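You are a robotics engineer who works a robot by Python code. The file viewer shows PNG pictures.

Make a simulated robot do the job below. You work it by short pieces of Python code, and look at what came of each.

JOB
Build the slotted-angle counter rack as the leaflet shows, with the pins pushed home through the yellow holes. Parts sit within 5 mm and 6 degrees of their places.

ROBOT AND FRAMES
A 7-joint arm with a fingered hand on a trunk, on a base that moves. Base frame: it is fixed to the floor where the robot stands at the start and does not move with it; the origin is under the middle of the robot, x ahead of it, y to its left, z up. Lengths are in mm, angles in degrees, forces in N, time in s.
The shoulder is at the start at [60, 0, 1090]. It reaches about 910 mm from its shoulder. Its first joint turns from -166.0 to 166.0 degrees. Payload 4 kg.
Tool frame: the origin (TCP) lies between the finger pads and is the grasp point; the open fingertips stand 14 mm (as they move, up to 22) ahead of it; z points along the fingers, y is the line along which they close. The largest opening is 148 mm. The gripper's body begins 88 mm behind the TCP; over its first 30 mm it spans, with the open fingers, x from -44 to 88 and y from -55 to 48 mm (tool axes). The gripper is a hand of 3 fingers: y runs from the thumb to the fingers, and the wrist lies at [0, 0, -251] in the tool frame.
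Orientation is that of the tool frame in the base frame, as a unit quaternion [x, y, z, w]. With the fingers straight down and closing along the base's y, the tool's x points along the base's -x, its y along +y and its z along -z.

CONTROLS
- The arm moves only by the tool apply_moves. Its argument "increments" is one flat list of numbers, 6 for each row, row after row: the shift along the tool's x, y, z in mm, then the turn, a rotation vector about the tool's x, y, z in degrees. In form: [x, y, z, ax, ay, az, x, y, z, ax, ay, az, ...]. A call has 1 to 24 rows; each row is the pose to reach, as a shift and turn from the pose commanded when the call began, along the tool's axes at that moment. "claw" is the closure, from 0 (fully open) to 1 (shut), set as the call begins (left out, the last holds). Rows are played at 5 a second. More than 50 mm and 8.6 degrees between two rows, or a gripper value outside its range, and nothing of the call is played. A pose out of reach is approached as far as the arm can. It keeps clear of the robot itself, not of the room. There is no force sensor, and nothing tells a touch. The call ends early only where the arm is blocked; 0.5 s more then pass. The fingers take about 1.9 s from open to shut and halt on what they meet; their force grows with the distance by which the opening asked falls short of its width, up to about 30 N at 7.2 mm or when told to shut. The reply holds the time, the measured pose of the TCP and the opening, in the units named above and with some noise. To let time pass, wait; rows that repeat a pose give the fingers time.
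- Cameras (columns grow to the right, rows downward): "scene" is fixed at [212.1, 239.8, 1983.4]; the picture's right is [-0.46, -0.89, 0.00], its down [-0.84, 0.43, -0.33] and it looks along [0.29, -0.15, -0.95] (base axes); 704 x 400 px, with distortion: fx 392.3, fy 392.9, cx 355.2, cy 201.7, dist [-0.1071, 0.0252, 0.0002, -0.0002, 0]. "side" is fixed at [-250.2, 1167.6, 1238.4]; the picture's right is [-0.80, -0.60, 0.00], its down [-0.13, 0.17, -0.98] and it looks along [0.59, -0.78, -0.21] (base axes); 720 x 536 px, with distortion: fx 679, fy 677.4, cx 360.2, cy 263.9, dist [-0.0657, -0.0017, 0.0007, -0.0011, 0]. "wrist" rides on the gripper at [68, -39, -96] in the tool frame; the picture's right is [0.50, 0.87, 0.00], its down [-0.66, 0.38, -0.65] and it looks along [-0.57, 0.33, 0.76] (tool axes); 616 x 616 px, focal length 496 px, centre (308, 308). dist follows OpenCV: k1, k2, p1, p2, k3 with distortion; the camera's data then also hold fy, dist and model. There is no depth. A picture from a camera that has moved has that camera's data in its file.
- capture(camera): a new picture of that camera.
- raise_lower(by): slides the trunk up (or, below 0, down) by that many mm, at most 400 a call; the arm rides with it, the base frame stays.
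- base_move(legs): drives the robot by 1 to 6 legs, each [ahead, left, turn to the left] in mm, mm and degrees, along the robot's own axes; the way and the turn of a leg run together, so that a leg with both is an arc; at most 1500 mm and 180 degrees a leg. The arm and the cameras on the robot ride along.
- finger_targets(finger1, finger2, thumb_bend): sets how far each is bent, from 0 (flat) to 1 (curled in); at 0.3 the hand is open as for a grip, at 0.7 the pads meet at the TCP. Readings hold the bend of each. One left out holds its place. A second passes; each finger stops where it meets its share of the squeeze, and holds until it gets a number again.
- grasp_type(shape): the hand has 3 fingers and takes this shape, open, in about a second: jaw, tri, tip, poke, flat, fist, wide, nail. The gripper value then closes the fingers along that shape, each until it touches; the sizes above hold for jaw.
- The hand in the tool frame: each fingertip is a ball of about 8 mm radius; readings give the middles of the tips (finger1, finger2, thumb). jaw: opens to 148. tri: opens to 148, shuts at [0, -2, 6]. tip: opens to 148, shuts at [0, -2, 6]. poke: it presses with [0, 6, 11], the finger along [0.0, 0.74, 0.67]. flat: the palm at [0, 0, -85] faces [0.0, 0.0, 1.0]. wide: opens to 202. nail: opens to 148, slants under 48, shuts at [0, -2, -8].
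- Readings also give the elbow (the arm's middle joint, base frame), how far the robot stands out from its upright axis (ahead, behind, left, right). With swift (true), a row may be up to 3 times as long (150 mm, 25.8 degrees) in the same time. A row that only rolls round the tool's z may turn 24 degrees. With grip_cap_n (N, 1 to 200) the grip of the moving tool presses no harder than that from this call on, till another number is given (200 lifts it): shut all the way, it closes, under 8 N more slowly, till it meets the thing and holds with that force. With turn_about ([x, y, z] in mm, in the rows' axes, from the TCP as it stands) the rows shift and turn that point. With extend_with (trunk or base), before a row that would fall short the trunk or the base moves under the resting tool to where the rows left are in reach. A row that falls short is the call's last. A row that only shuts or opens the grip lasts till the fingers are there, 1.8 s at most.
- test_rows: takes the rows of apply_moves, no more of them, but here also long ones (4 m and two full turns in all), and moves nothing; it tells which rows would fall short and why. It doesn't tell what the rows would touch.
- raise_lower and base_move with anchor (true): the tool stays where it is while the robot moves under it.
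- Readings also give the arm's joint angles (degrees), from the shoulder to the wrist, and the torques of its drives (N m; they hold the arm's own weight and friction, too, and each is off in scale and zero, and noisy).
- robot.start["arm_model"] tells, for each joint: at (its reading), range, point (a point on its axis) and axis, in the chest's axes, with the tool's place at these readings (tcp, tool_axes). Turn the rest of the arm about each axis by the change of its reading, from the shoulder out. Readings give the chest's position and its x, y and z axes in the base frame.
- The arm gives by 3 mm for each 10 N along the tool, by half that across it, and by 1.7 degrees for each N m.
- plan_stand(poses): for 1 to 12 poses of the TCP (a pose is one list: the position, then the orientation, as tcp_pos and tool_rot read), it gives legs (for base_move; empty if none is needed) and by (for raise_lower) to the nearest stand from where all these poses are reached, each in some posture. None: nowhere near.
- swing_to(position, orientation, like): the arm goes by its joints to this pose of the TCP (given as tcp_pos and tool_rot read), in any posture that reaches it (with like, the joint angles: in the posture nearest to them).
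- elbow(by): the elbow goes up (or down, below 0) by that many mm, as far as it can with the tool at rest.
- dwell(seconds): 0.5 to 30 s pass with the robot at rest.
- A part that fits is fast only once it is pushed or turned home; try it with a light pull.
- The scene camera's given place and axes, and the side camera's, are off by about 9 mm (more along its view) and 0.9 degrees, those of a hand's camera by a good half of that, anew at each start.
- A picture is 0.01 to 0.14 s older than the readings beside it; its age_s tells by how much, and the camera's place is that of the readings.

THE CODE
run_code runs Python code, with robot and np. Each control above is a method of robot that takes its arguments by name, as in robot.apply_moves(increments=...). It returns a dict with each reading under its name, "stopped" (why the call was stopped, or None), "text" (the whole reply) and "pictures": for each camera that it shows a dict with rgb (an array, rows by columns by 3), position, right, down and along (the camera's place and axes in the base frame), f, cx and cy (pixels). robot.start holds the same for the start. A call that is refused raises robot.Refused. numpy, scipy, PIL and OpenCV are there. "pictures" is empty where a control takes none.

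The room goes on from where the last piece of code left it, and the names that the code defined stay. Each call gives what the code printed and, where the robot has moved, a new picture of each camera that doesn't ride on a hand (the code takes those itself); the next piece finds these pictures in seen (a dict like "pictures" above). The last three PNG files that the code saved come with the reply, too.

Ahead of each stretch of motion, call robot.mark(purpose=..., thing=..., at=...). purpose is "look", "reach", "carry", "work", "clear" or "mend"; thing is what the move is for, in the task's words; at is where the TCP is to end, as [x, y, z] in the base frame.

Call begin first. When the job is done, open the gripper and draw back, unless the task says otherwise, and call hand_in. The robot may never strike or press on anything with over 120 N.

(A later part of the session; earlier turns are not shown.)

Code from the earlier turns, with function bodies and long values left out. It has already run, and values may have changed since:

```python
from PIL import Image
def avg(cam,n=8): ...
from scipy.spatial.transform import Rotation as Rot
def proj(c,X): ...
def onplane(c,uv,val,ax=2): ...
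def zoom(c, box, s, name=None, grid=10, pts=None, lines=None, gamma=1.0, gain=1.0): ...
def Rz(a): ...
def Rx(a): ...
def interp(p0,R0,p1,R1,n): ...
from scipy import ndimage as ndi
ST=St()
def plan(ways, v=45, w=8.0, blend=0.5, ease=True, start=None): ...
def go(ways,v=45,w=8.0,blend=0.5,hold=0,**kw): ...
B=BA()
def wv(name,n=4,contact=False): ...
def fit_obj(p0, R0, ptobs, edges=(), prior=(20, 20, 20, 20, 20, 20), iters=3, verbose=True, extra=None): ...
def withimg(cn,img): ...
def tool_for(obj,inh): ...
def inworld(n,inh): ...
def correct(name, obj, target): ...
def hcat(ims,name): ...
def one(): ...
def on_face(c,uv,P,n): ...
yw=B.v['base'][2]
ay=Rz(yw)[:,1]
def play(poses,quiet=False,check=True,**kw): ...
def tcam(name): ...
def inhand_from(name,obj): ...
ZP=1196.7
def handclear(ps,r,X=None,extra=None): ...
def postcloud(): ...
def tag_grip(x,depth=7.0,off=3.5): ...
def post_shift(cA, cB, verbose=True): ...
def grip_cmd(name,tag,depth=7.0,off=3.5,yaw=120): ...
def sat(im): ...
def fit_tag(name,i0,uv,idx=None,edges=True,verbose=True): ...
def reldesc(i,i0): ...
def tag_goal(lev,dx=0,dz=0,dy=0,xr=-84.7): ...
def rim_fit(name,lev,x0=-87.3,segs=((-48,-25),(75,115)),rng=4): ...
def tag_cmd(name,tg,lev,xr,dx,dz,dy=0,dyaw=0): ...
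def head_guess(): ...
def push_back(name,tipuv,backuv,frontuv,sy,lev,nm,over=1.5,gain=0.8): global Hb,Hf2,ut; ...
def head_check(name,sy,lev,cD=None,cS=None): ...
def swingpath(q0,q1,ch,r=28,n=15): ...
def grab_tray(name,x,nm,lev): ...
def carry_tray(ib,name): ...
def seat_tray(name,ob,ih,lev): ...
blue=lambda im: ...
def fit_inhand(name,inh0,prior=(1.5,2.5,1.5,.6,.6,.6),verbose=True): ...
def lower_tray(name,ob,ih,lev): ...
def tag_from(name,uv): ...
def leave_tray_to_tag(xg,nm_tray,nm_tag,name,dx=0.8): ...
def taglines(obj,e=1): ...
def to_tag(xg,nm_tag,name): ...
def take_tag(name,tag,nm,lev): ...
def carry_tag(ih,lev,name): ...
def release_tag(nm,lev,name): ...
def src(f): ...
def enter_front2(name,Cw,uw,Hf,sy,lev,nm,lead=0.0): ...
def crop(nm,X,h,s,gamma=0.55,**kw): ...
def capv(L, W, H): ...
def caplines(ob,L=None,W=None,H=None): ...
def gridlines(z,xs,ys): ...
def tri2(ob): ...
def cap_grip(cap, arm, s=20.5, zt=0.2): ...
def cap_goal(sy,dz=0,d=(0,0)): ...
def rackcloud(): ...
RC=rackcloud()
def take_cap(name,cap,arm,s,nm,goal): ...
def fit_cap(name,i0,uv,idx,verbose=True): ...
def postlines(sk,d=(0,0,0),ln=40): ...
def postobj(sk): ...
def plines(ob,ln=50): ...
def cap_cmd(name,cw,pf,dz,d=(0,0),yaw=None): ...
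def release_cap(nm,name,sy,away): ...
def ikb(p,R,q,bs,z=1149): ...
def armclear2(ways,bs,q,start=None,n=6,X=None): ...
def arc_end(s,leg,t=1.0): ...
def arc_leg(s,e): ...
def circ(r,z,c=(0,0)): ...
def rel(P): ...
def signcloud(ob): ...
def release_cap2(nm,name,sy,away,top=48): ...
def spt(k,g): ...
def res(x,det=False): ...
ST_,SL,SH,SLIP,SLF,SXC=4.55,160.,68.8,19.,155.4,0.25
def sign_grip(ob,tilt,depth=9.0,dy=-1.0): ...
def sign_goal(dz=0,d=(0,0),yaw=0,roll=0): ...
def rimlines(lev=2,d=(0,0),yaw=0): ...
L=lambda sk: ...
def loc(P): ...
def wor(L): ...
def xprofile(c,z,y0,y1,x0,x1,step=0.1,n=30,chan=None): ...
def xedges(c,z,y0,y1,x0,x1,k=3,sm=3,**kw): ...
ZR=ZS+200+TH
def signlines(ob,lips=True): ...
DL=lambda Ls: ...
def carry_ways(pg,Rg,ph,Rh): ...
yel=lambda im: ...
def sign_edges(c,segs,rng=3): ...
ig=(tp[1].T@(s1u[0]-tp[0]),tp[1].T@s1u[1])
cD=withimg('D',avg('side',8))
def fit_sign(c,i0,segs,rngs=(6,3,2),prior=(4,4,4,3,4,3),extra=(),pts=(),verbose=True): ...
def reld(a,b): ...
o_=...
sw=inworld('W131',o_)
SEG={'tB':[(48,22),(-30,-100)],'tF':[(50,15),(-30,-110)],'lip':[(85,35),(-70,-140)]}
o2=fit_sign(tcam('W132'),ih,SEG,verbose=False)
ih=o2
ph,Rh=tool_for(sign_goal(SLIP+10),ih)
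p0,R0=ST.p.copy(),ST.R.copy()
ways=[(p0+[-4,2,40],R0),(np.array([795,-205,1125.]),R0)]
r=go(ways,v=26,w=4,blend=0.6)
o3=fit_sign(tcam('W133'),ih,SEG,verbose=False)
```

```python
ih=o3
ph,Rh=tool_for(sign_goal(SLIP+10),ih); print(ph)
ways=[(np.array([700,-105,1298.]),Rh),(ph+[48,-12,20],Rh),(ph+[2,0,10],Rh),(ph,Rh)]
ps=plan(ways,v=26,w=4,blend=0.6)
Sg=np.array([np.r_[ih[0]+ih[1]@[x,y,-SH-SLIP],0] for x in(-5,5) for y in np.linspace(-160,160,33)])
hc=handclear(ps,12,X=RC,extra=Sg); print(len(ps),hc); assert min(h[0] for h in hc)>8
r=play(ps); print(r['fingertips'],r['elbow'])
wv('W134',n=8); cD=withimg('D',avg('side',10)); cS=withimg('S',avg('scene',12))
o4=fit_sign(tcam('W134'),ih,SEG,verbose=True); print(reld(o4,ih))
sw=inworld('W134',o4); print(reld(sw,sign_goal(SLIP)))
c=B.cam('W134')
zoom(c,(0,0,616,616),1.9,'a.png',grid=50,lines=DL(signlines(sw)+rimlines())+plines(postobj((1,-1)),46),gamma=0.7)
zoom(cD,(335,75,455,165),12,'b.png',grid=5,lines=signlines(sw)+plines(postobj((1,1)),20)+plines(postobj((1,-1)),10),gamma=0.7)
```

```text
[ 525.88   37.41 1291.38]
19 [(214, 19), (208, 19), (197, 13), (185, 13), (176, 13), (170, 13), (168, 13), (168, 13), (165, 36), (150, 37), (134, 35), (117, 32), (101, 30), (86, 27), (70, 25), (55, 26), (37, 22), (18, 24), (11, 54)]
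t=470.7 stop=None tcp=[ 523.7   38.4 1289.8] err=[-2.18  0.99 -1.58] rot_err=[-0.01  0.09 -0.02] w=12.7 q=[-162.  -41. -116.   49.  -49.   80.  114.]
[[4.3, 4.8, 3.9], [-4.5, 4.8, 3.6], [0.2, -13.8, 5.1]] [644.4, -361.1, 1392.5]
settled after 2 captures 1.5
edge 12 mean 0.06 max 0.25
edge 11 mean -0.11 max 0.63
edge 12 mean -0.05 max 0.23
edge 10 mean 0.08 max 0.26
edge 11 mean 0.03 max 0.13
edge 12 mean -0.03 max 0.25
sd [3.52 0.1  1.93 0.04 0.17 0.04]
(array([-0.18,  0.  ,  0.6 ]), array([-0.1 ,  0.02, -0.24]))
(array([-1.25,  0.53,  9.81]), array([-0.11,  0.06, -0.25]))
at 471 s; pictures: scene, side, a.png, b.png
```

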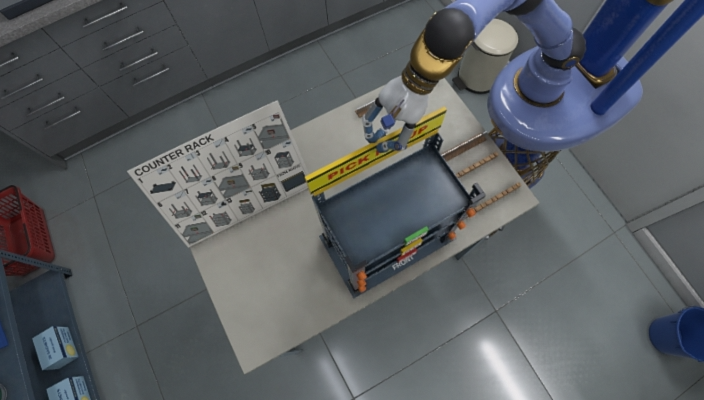

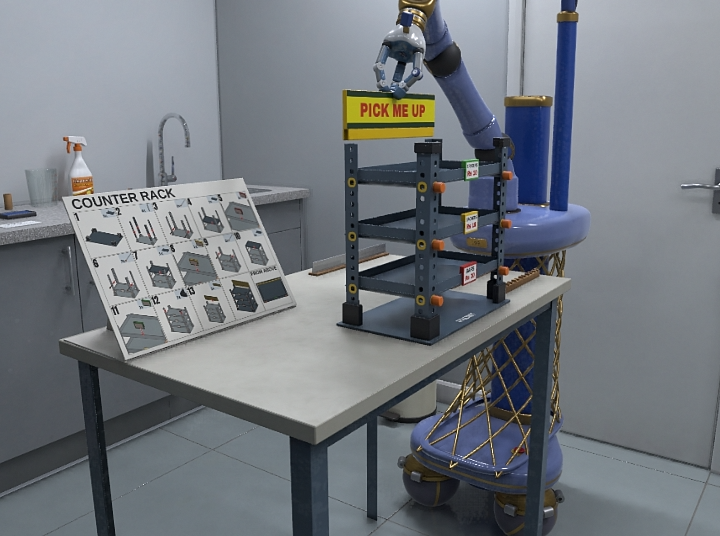

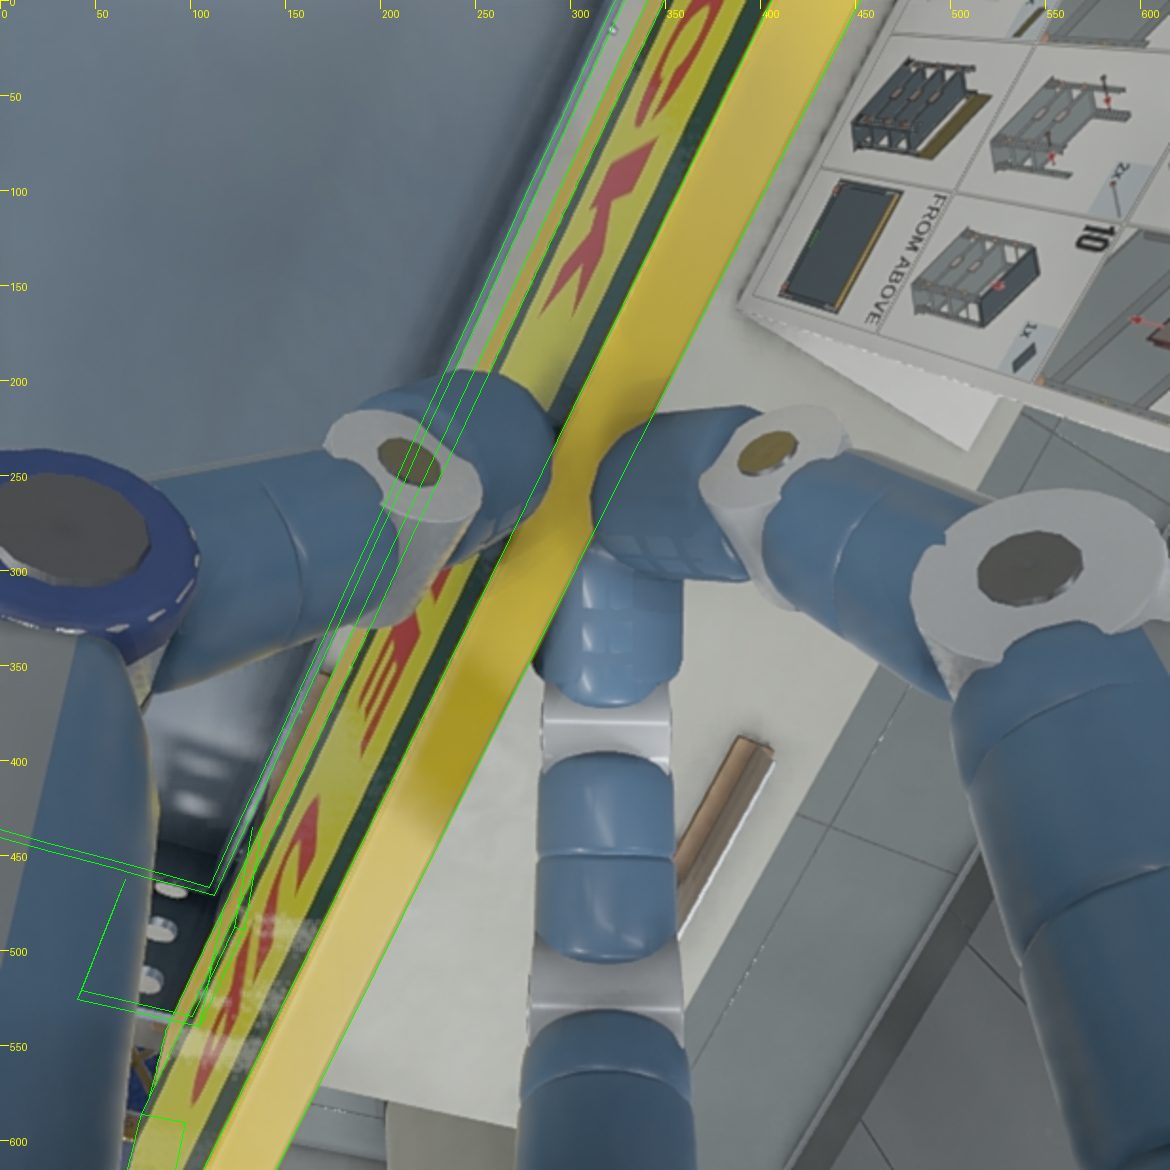

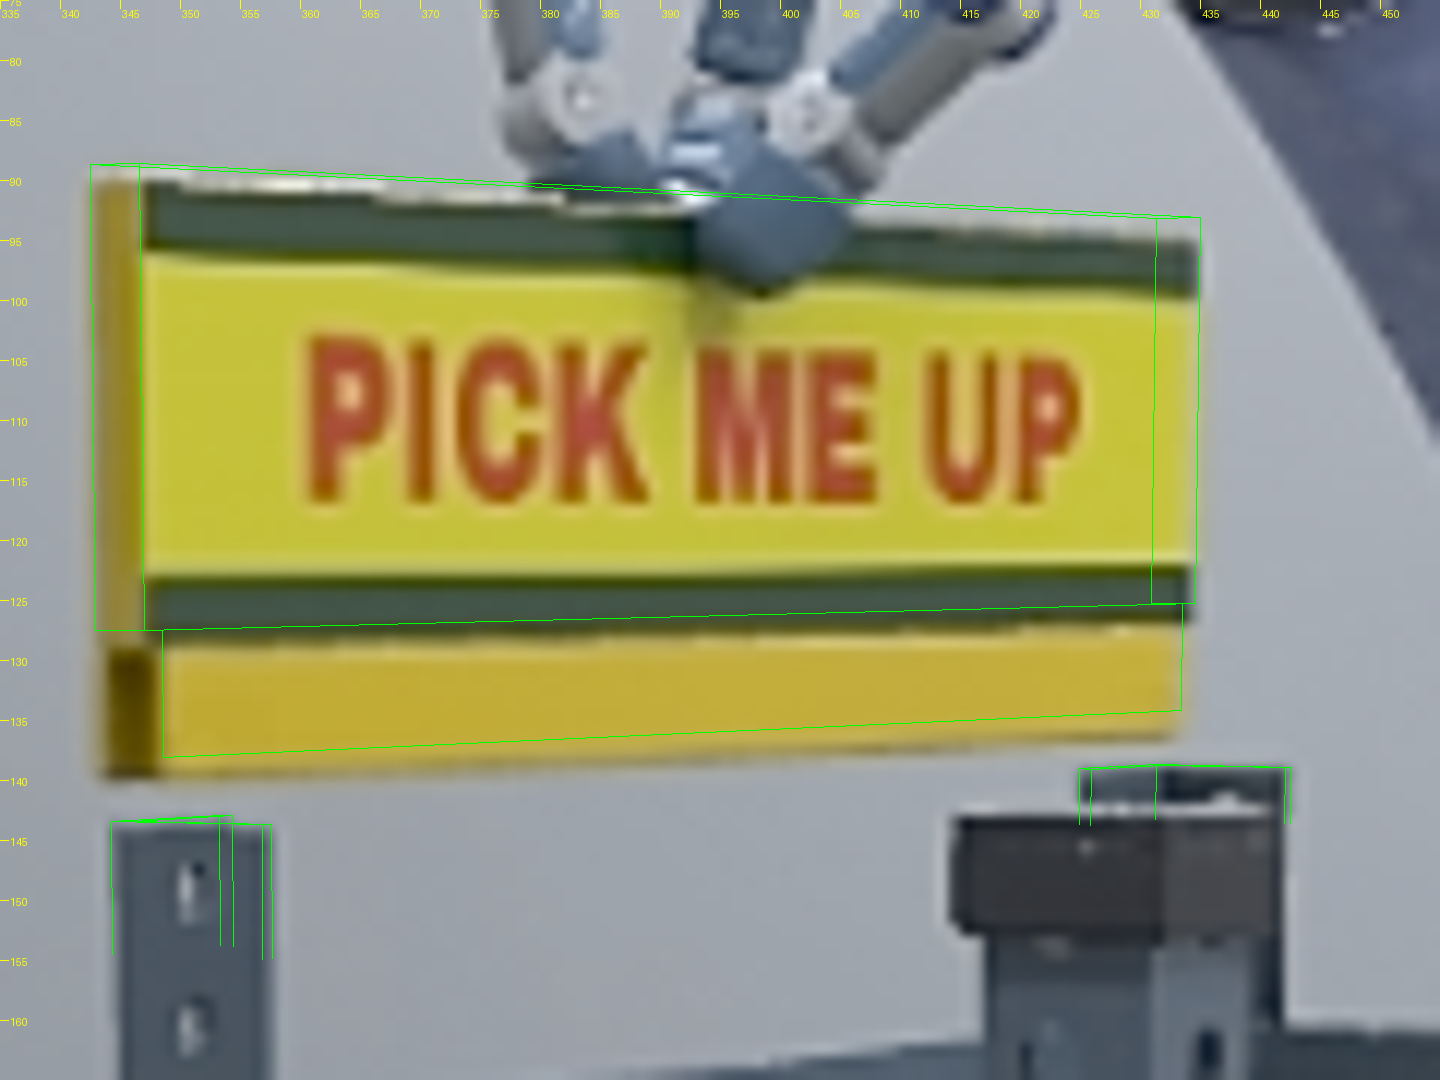

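```python
def measure_sign(name,sw0,cD,cS,verbose=True):
    c=B.cam(name); grn=lambda im:im[...,0]
    ob=sw0
    for rg in(2.5,1.5):
        E=sign_edges(c,SEG,rng=2.5)
        E=[(e[0],e[1],e[2],e[3],e[4],1.2,e[6]) if i<2 else e for i,e in enumerate(E)]
        E+=[(cD,[-ST_,150,0],[-ST_,50,0],25,rg,0.6,{'chan':grn}),(cD,[-ST_,-50,0],[-ST_,-150,0],25,rg,0.6,{'chan':grn}),(cD,[-ST_,150,-SH],[-ST_,-150,-SH],60,rg,0.8,{'chan':grn}),
            (cD,[ST_,SL,-4],[ST_,SL,-SH],14,1.5,1.2,{'chan':yel}),(cD,[-ST_,-SL,-14],[-ST_,-SL,-56],10,1.5,1.2,{'chan':yel}),(cD,[-ST_,SL,-14],[-ST_,SL,-56],10,1.5,1.2,{'chan':lambda im:im[...,1]})]
        ob=fit_obj(ob[0],ob[1],[],E,prior=(4,4,4,3,3,3),verbose=verbose and rg==1.5,iters=2)
    return ob
sw1=measure_sign('W134',(sw[0]+[0.9,0,-2.8],sw[1]),cD,cS); print('rel. goal',reld(sw1,sign_goal(SLIP)))
def lip_vs_rim(name,sw):
    c=B.cam(name); out=[]
    for y0,y1 in[(105,130),(75,100),(48,70),(-95,-75),(-125,-100),(-150,-128)]:
        e=xedges(c,ZR,y0,y1,79,91,k=4,sm=2.5)
        print((y0,y1),[(float(a),round(float(b))) for a,b in e],'lip x',loc(sw[0]+sw[1]@[-ST_,(y0+y1)/2,-SH-SLIP])[0].round(2))
lip_vs_rim('W134',sw1)
c=B.cam('W134')
hcat([zoom(c,(60,420,160,600),6,None,grid=10,gamma=0.6,lines=DL(signlines(sw1)+rimlines())+plines(postobj((1,-1)),46)),zoom(c,(255,0,365,180),6,None,grid=10,gamma=0.6,lines=DL(signlines(sw1)+rimlines())),zoom(c,(60,420,160,600),6,None,grid=10,gamma=0.6)],'a.png')
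hcat([zoom(cD,(335,110,365,155),20,None,grid=5,lines=signlines(sw1)+plines(postobj((1,1)),20),gamma=0.7),zoom(cD,(418,110,448,155),20,None,grid=5,lines=signlines(sw1)+plines(postobj((1,-1)),10),gamma=0.7)],'b.png')
zoom(cS,(295,100,460,215),9,'c.png',grid=10,lines=signlines(sw1)+rimlines()[:1]+plines(postobj((1,1)),10)[:1]+plines(postobj((1,-1)),10)[:1],gamma=0.7)
```

```text
edge 12 mean 1.17 max 1.37
edge 12 mean 0.96 max 1.25
edge 12 mean -0.17 max 0.37
edge 11 mean -0.03 max 0.25
edge 12 mean 0.07 max 0.23
edge 12 mean -0.1 max 0.4
edge 25 mean -0.1 max 1.12
edge 25 mean -0.11 max 0.25
edge 60 mean 0.05 max 0.37
edge 14 mean 0.01 max 0.37
edge 10 mean -0.1 max 0.25
edge 10 mean 0.05 max 0.13
sd [0.04 0.67 0.13 0.07 0.03 0.02]
rel. goal (array([-0.38, -0.53,  6.39]), array([ 0.04,  0.33, -0.21]))
(105, 130) [(79.6, 5), (82.0, 4), (84.4, -4), (86.1, -6)] lip x [  83.64  117.05 1203.19]
(75, 100) [(81.5, 12), (83.3, 47), (85.6, 44), (90.5, -16)] lip x [  83.53   87.05 1203.17]
(48, 70) [(81.6, 10), (83.4, 40), (85.7, 38), (90.5, -8)] lip x [  83.43   58.55 1203.15]
(-95, -75) [(82.2, 15), (84.2, 37), (85.8, -10), (90.0, 33)] lip x [  82.9   -85.45 1203.06]
(-125, -100) [(84.4, 53), (86.3, -39), (88.8, -6), (89.9, 45)] lip x [  82.81 -112.95 1203.04]
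(-150, -128) [(82.6, 14), (84.7, 43), (86.4, -60), (89.7, 65)] lip x [  82.71 -139.45 1203.02]
at 471 s; pictures: a.png, b.png, c.png
```

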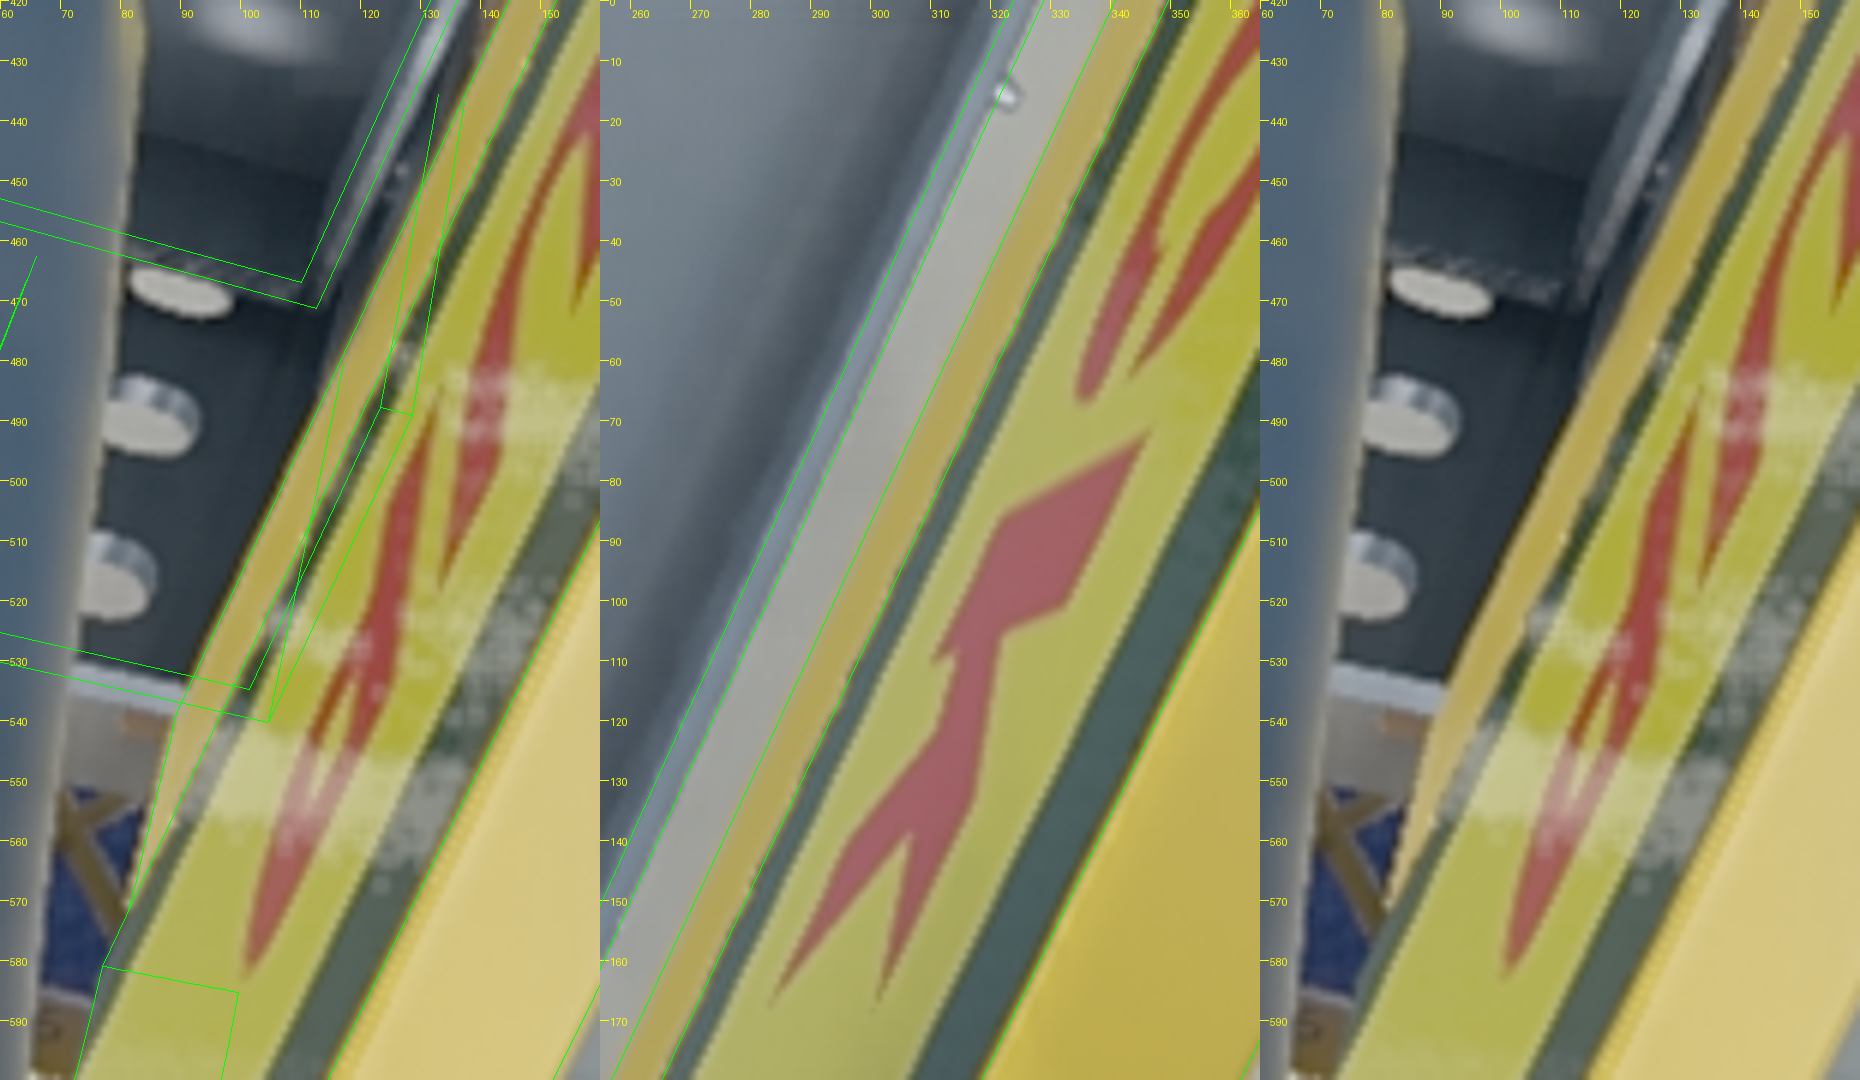

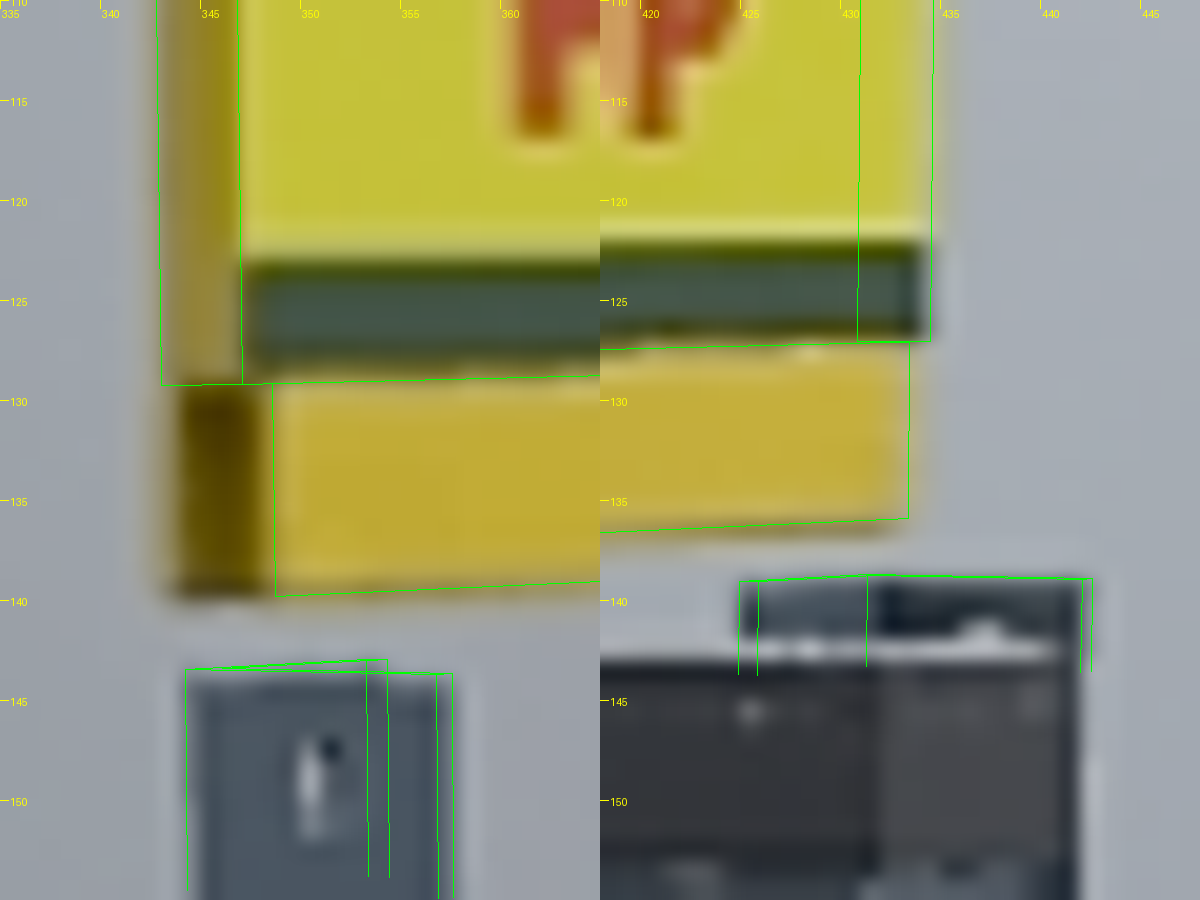

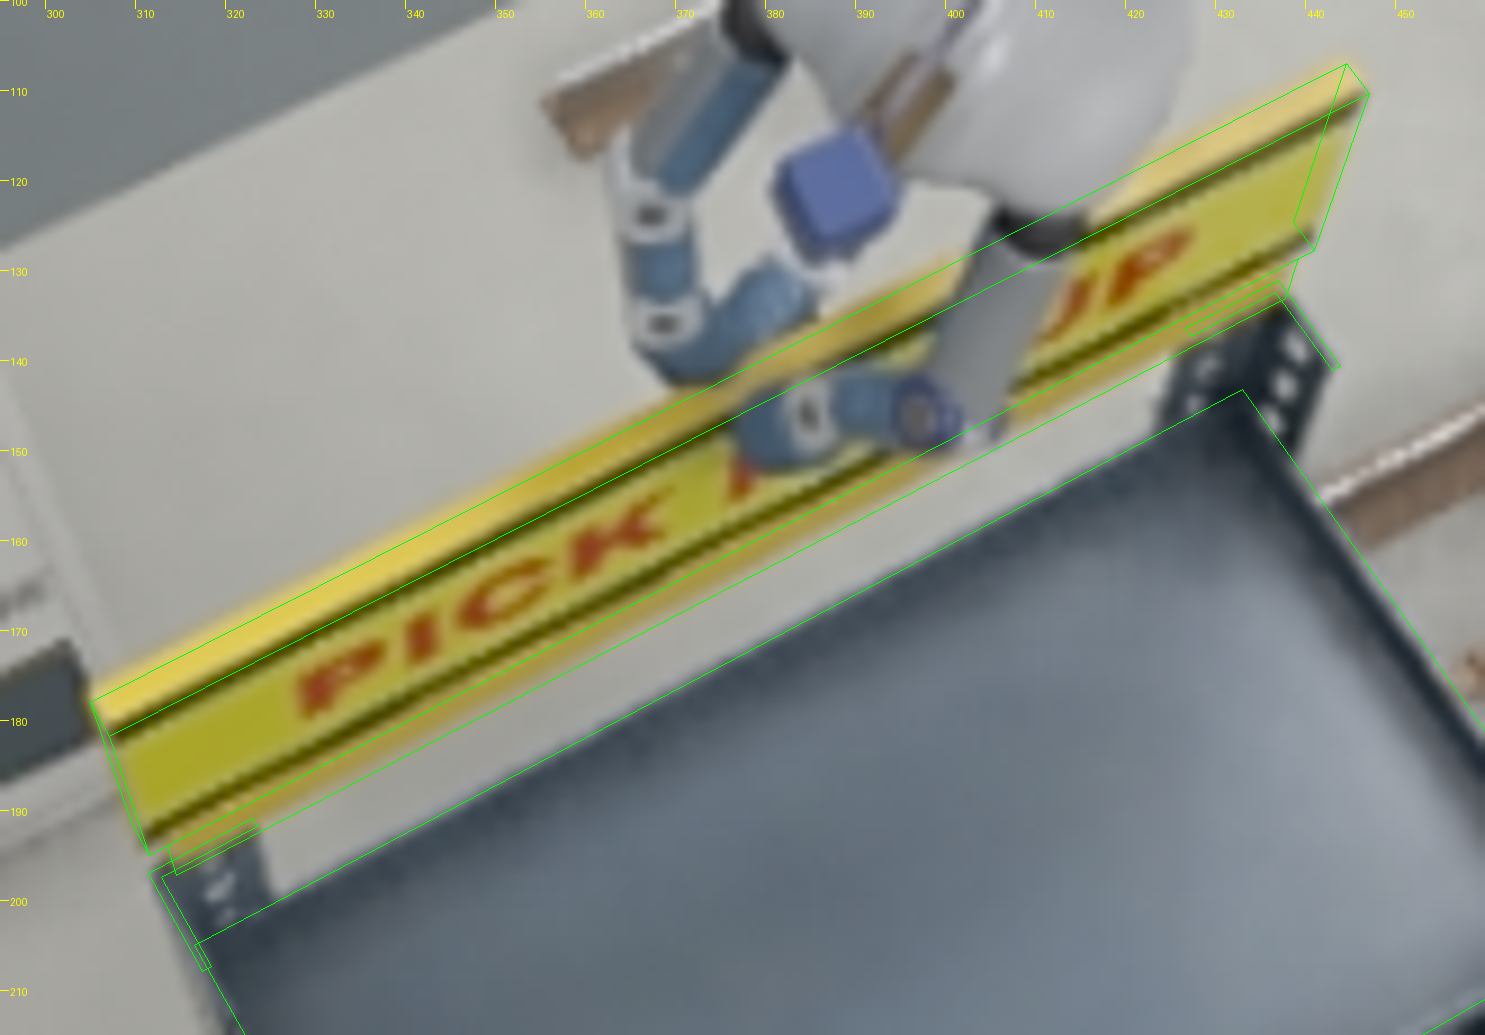

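```python
c=B.cam('W134')
Pin=wor([0,-157.8,0])[0]
for uv in[(85.3,489.2),(78.2,515.8)]: print('hole',loc(on_face(c,uv,Pin,ay)).round(2))
for uv in[(75,531),(88,533.8)]: print('side flange inner',loc(onplane(c,uv,ZP)).round(2))
for uv in[(75,536.2),(87,539)]: print('side flange outer',loc(onplane(c,uv,ZP)).round(2))
print('lip top corner',loc(onplane(c,(81.4,571),sw1[0][2]-SH)).round(2))
def scene_check(cS,sw):
    R_=[];S_=[];L_=[]
    for y in np.arange(-115,116,23):
        e=[k for k in xedges(cS,ZR,y-11,y+11,80,92,k=2,sm=6) if k[1]>0]; e=max(e,key=lambda k:k[1]) if e else None
        if e: R_.append((y,e[0]))
        if y>20 or y<-80:
            zb=sw[0][2]-SH
            e=[k for k in xedges(cS,zb,y-11,y+11,79,89,k=2,sm=6,chan=lambda im:im[...,0]) if k[1]<0]
            if e: S_.append((y,min(e,key=lambda k:k[1])[0]))
    print('rim',np.round(R_,1).tolist()); print('panel bottom',np.round(S_,1).tolist())
    a=np.polyfit(*np.array(R_).T,1); b=np.polyfit(*np.array(S_).T,1); print('rim yaw',-np.degrees(a[0]).round(2),a[1].round(2),'sign yaw',-np.degrees(b[0]).round(2),b[1].round(2))
scene_check(cS,sw1)
```

```text
hole [[  75.17 -157.8  1167.86]]
hole [[  75.57 -157.8  1187.93]]
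side flange inner [[  76.24 -158.83 1196.7 ]]
side flange inner [[  81.97 -158.76 1196.7 ]]
side flange outer [[  77.19 -161.4  1196.7 ]]
side flange outer [[  82.53 -161.46 1196.7 ]]
lip top corner [[  82.58 -155.41 1222.09]]
rim [[-115.0, 86.2], [-92.0, 86.2], [-69.0, 86.3], [-46.0, 86.2], [-23.0, 86.2], [0.0, 86.4], [23.0, 86.1], [46.0, 85.9], [69.0, 85.7], [92.0, 85.7], [115.0, 85.9]]
panel bottom [[-115.0, 84.4], [-92.0, 84.4], [23.0, 85.5], [46.0, 85.6], [69.0, 85.9], [92.0, 85.9], [115.0, 85.9]]
rim yaw 0.14 86.07 sign yaw -0.43 85.22
at 471 s; pictures: none, as the robot has not moved
```

```python
def faceimg(c,y,x0,x1,z0,z1,s=20,gamma=0.6):
    xs=np.arange(x0,x1,1/s); zs=np.arange(z1,z0,-1/s); X,Z=np.meshgrid(xs,zs)
    uv=proj(c,wor(np.c_[X.ravel(),y+0*X.ravel(),Z.ravel()])); im=np.stack([ndi.map_coordinates(c['f32'][...,k],[uv[:,1]-.5,uv[:,0]-.5],order=3,mode='nearest').reshape(X.shape) for k in range(3)],-1)
    im=Image.fromarray((np.clip(im/255,0,1)**gamma*255).astype(np.uint8)); from PIL import ImageDraw; d=ImageDraw.Draw(im)
    for x in range(int(np.ceil(x0/2))*2,int(x1),2): d.line([((x-x0)*s,0),((x-x0)*s,10)],fill='yellow'); d.text(((x-x0)*s+2,10),str(x),fill='yellow')
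    for z in range(int(np.ceil(z0/5))*5,int(z1),5): d.line([(0,(z1-z)*s),(10,(z1-z)*s)],fill='yellow'); d.text((12,(z1-z)*s),str(z),fill='yellow')
    return im
hcat([faceimg(B.cam('W134'),-158.8,62,94,1145,1203,18,0.5),faceimg(B.cam('W114'),-157.8,60,94,1145,1203,18,0.5),faceimg(B.cam('W111'),-157.8,60,94,1145,1203,18,0.5)],'a.png')
```

```text
at 471 s; pictures: a.png
```

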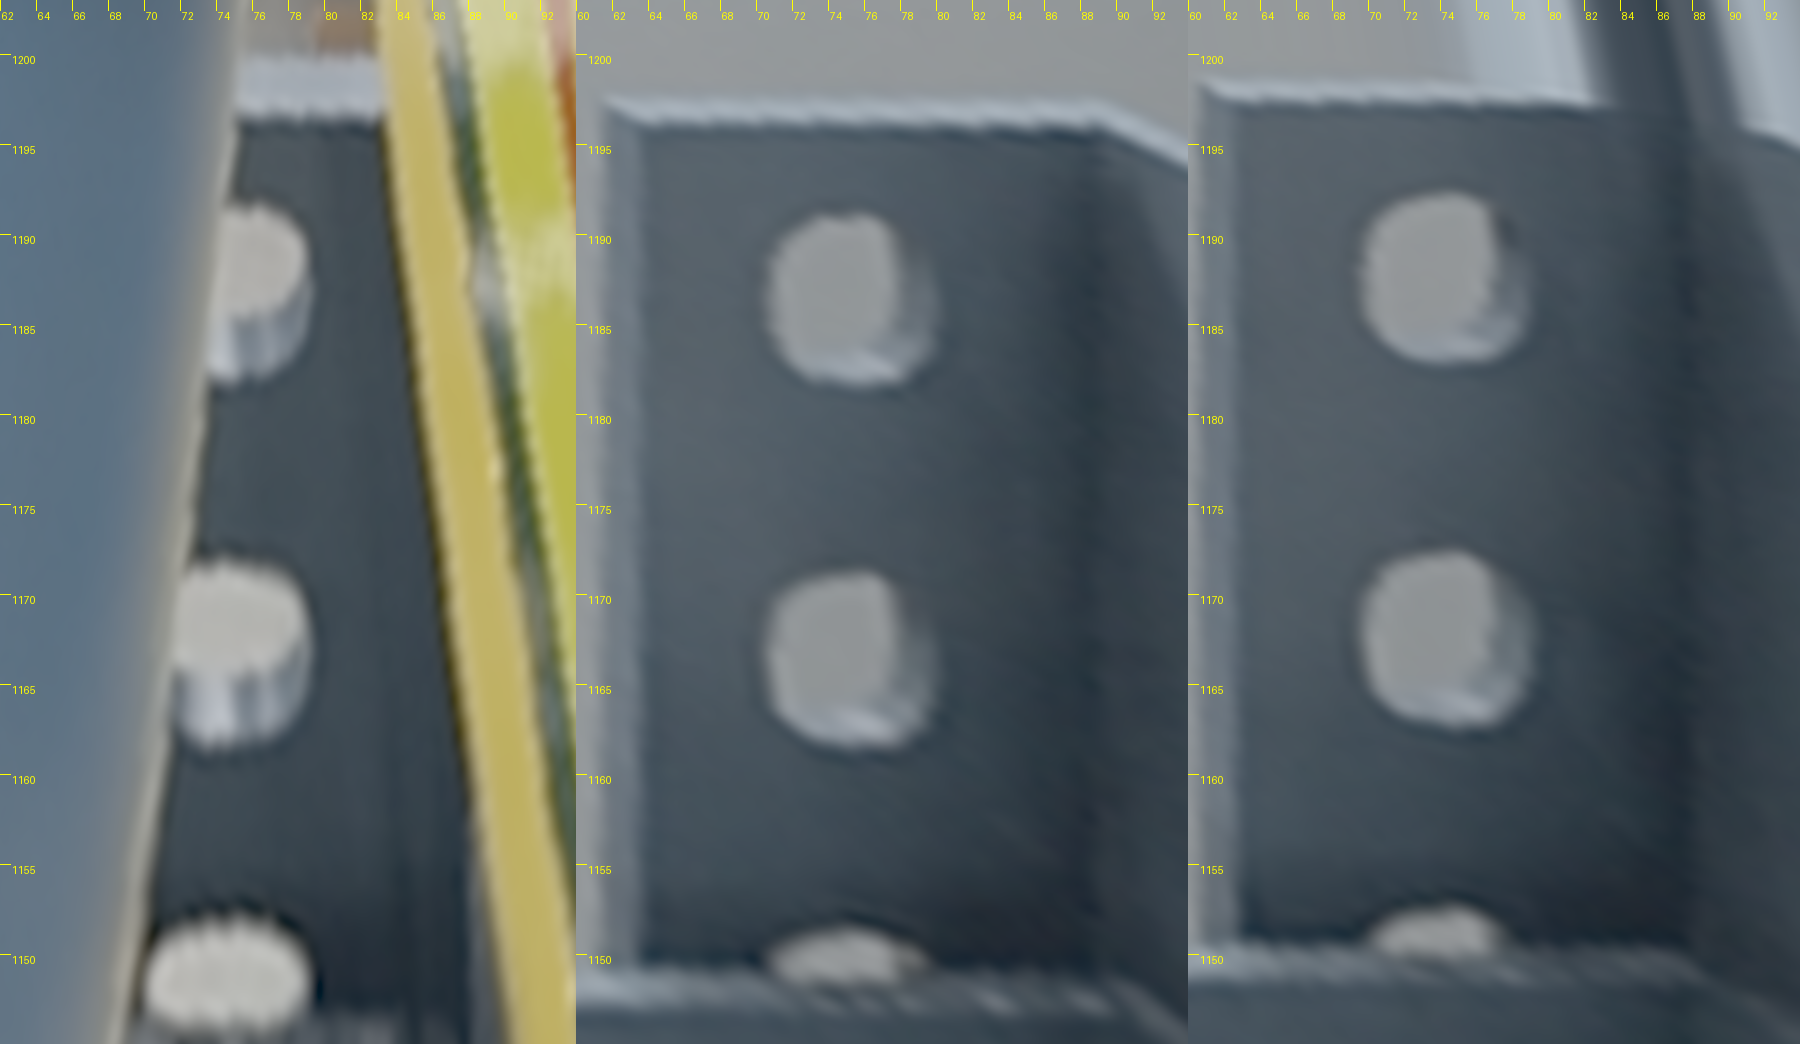

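```python
def sign_target(xl,xr,y,dz,roll=0):
    # xl, xr: wanted x of the lip's front face at the left and right post (rack frame); dz: height over the seat
    yaw=-np.degrees((xl-xr)/292.); R=Rz(yw+yaw)@Rx(roll)
    Pb=wor([(xl+xr)/2+ST_,y,ZP-SLIP+dz])[0]; return Pb+R@[0,0,SH+SLIP],R
def lipx(sw): return [float(loc(sw[0]+sw[1]@[-ST_,y,-SH-SLIP])[0][0].round(2)) for y in(146,-146)],loc(sw[0]+sw[1]@[0,0,-SH-SLIP])[0].round(2)
print(lipx(sw1))
XL,XR,YS=83.4,84.4,-1.0
tg=sign_target(XL,XR,YS,SLIP+4.6,roll=0.45); print(lipx(tg))
cmd=correct('W134',sw1,tg)
r=play([interp(ST.p,ST.R,*cmd,2)[0],cmd]); print(r['fingertips'])
wv('W135',n=8); cD=withimg('D',avg('side',10)); cS=withimg('S',avg('scene',12))
ihs=inhand_from('W134',sw1)
sw2=measure_sign('W135',inworld('W135',ihs),cD,cS,verbose=False); print('rel. goal',reld(sw2,sign_goal(SLIP)),lipx(sw2),'in hand',reld(inhand_from('W135',sw2),ihs))
lip_vs_rim('W135',sw2); scene_check(cS,sw2)
hcat([faceimg(B.cam('W135'),-158.8,66,94,1145,1205,16,0.5),zoom(cD,(335,115,365,160),20,None,grid=5,lines=signlines(sw2)+plines(postobj((1,1)),20),gamma=0.7),zoom(cD,(418,115,448,160),20,None,grid=5,lines=signlines(sw2)+plines(postobj((1,-1)),10),gamma=0.7)],'a.png')
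```

```text
([83.74, 82.68], array([  87.76,   -0.46, 1203.09]))
([83.4, 84.4], array([  88.45,   -1.  , 1201.3 ]))
t=471.4 stop=None tcp=[ 525.6   36.2 1288.8] err=[-0.52 -0.09 -0.8 ] rot_err=[0.08 0.14 0.01] w=12.7 q=[-160.  -40. -116.   51.  -48.   79.  114.]
[[4.3, 4.8, 3.9], [-4.5, 4.8, 3.6], [0.2, -13.8, 5.1]]
settled after 2 captures 3.1
rel. goal (array([ 0.74, -4.39,  4.5 ]), array([0.56, 0.06, 0.19])) ([84.28, 85.23], array([  89.3 ,   -3.52, 1201.21])) in hand (array([ 0.12, -2.14, -0.47]), array([ 0.06,  0.03, -0.02]))
(105, 130) [(79.6, 6), (81.0, 6), (83.3, 4), (85.9, -5)] lip x [  84.37  113.96 1202.37]
(75, 100) [(83.1, 12), (85.0, 49), (86.4, -11), (87.2, 46)] lip x [  84.47   83.96 1202.07]
(48, 70) [(83.1, 11), (85.0, 42), (86.4, -8), (87.3, 39)] lip x [  84.56   55.46 1201.79]
(-95, -75) [(81.7, -5), (83.4, 15), (85.4, 32), (86.9, -8)] lip x [  85.03  -88.53 1200.37]
(-125, -100) [(83.7, 6), (85.6, 48), (87.4, -39), (90.5, -6)] lip x [  85.12 -116.03 1200.1 ]
(-150, -128) [(83.6, 14), (85.8, 41), (87.5, -58), (90.5, 12)] lip x [  85.2  -142.53 1199.84]
rim [[-115.0, 86.3], [-92.0, 86.2], [-69.0, 86.3], [-46.0, 86.2], [-23.0, 86.2], [0.0, 86.4], [23.0, 86.2], [46.0, 85.9], [69.0, 85.8], [92.0, 85.7], [115.0, 86.0]]
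panel bottom [[-115.0, 85.1], [-92.0, 85.2], [23.0, 85.5], [46.0, 85.5], [69.0, 85.5], [92.0, 85.5], [115.0, 85.5]]
rim yaw 0.13 86.11 sign yaw -0.1 85.36
at 471 s; pictures: scene, side, a.png
```

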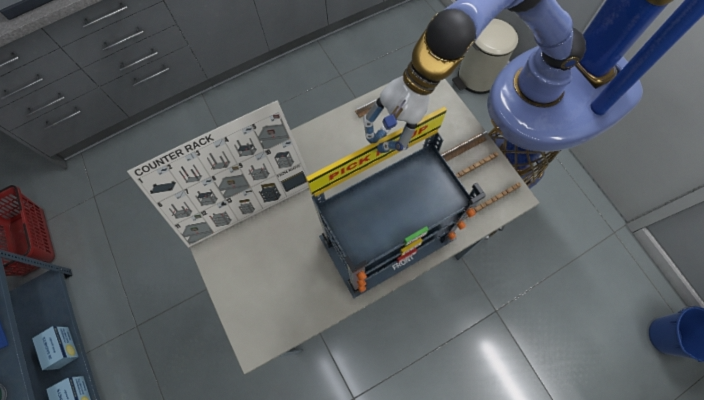

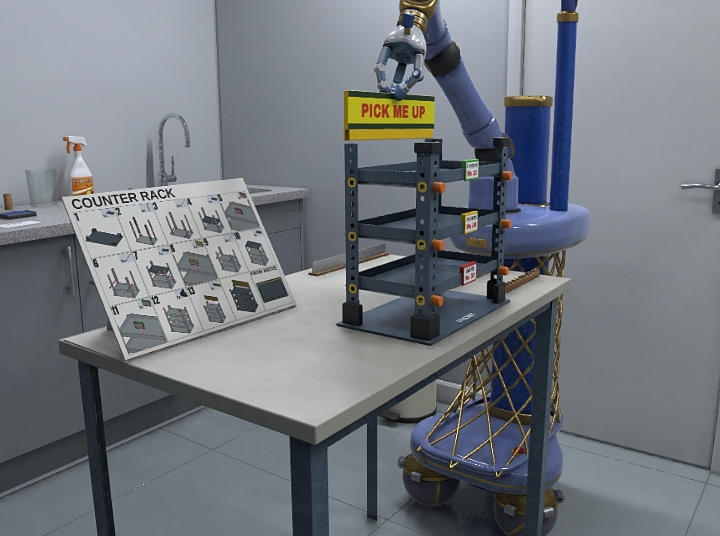

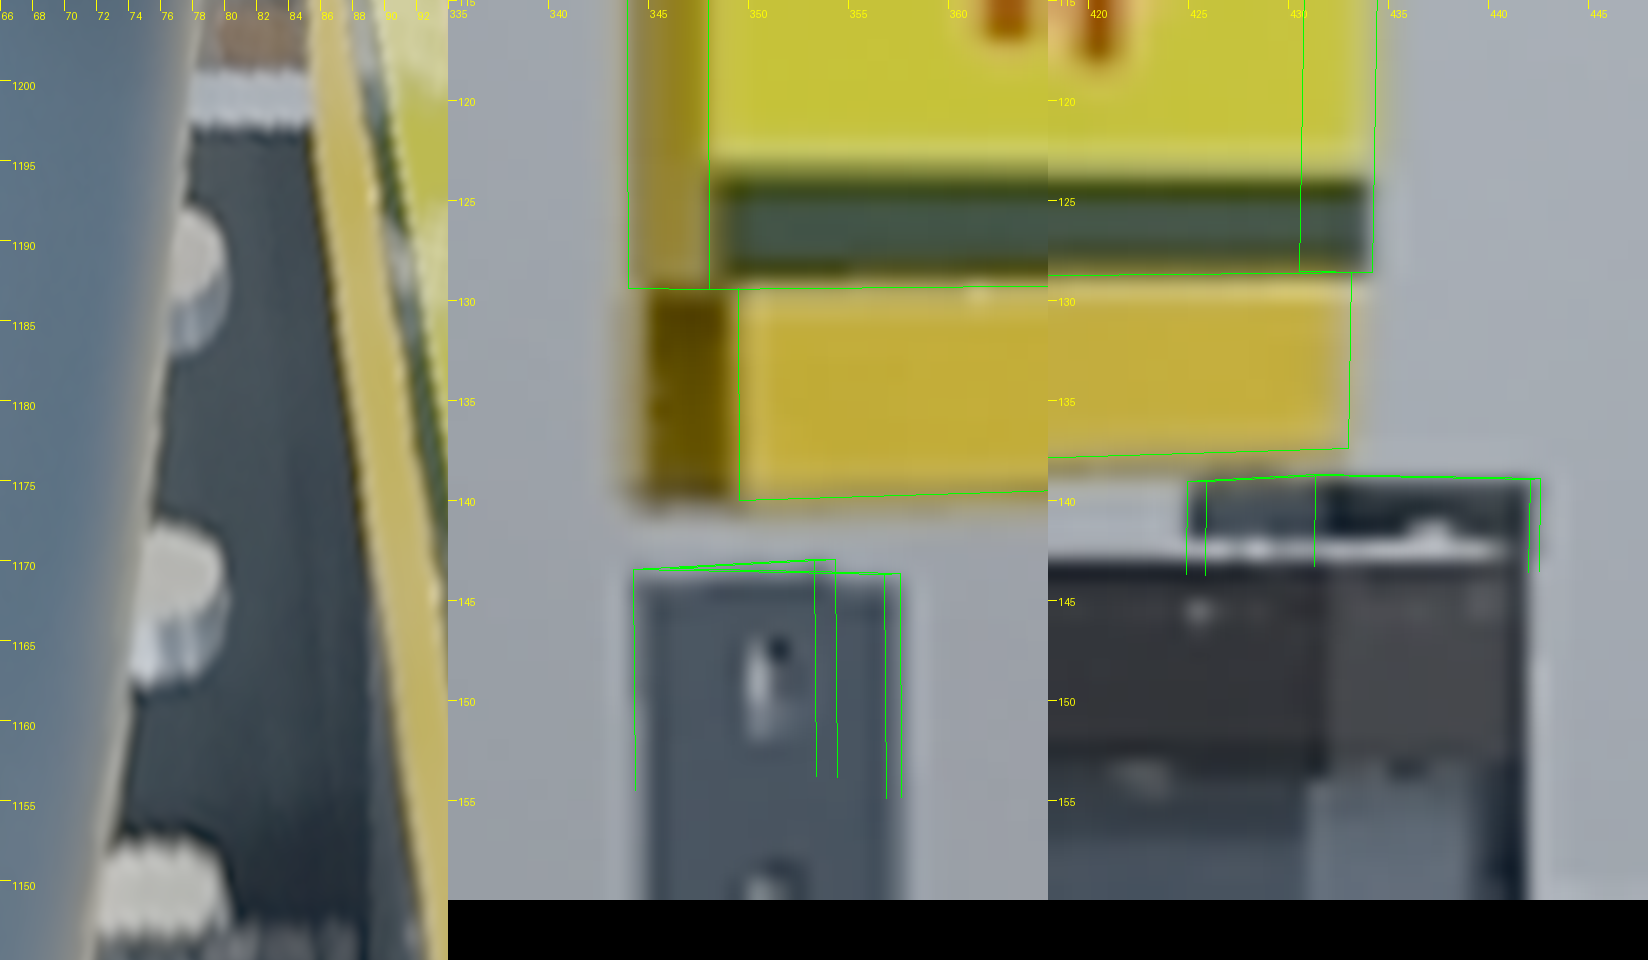

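```python
sw2=inworld('W135',ihs); print(lipx(sw2))
y_=lipx(sw2)[1][1]; xl0,xr0=lipx(sw2)[0]
XL,XR=xl0+0.8,xr0+0.25
robot.mark(purpose='work',thing='press the sign down onto the back posts',at=list(np.round(ST.p-[0,0,24])))
ps=[correct('W135',sw2,sign_target(XL,XR,y_,SLIP+dz,roll=ro)) for dz,ro in[(4.3,0.55),(3.2,0.7),(1.8,0.85),(0.5,0.9)]]
r=play(ps); print(r['fingertips'])
wv('W136',n=6); cD=withimg('D',avg('side',10)); cS=withimg('S',avg('scene',12))
def inhand_now(name,ref):
    # change of the sign in the hand, from the same edge fit as in a reference view
    a=fit_sign(tcam(ref),o4,SEG,rngs=(3,2),verbose=False); b=fit_sign(tcam(name),a,SEG,rngs=(4,2),verbose=False); print('moved in hand',reld(b,a))
    Rd=b[1]@a[1].T; return (b[0]+Rd@(ihs[0]-a[0]),Rd@ihs[1])
i6=inhand_now('W136','W135'); sw3=inworld('W136',i6); print(lipx(sw3))
lip_vs_rim('W136',sw3)
hcat([faceimg(B.cam('W136'),-158.8,66,94,1145,1205,16,0.5),zoom(cD,(335,115,365,160),20,None,grid=5,lines=signlines(sw3)+plines(postobj((1,1)),20),gamma=0.7),zoom(cD,(418,115,448,160),20,None,grid=5,lines=signlines(sw3)+plines(postobj((1,-1)),10),gamma=0.7)],'a.png')
```

```text
([84.14, 85.21], array([  89.23,   -1.49, 1201.7 ]))
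t=472.3 stop=None tcp=[ 525.5   35.1 1284.8] err=[-1.12 -0.58 -0.28] rot_err=[ 0.02 -0.03  0.16] w=12.7 q=[-159.  -39. -116.   54.  -48.   77.  115.]
[[4.3, 4.8, 3.9], [-4.5, 4.8, 3.6], [0.2, -13.8, 5.1]]
settled after 2 captures 3.9
moved in hand (array([ 0., -0., -0.]), array([0.07, 0.  , 0.02]))
([84.51, 85.5], array([  89.56,   -1.68, 1197.45]))
(105, 130) [(79.7, 6), (82.4, 4), (84.5, -4), (85.4, -4)] lip x [  84.61  115.79 1199.36]
(75, 100) [(82.6, 12), (84.5, 48), (85.9, -11), (86.8, 48)] lip x [  84.71   85.79 1198.87]
(48, 70) [(82.6, 10), (84.5, 42), (85.9, -8), (86.8, 42)] lip x [  84.81   57.3  1198.41]
(-95, -75) [(82.9, 13), (84.8, 33), (86.3, -7), (87.2, 8)] lip x [  85.3   -86.68 1196.06]
(-125, -100) [(83.0, 6), (85.0, 48), (86.8, -41), (90.5, -7)] lip x [  85.39 -114.18 1195.61]
(-150, -128) [(82.9, 16), (85.2, 38), (86.9, -55), (90.3, 16)] lip x [  85.48 -140.67 1195.18]
at 472 s; pictures: scene, side, a.png
```

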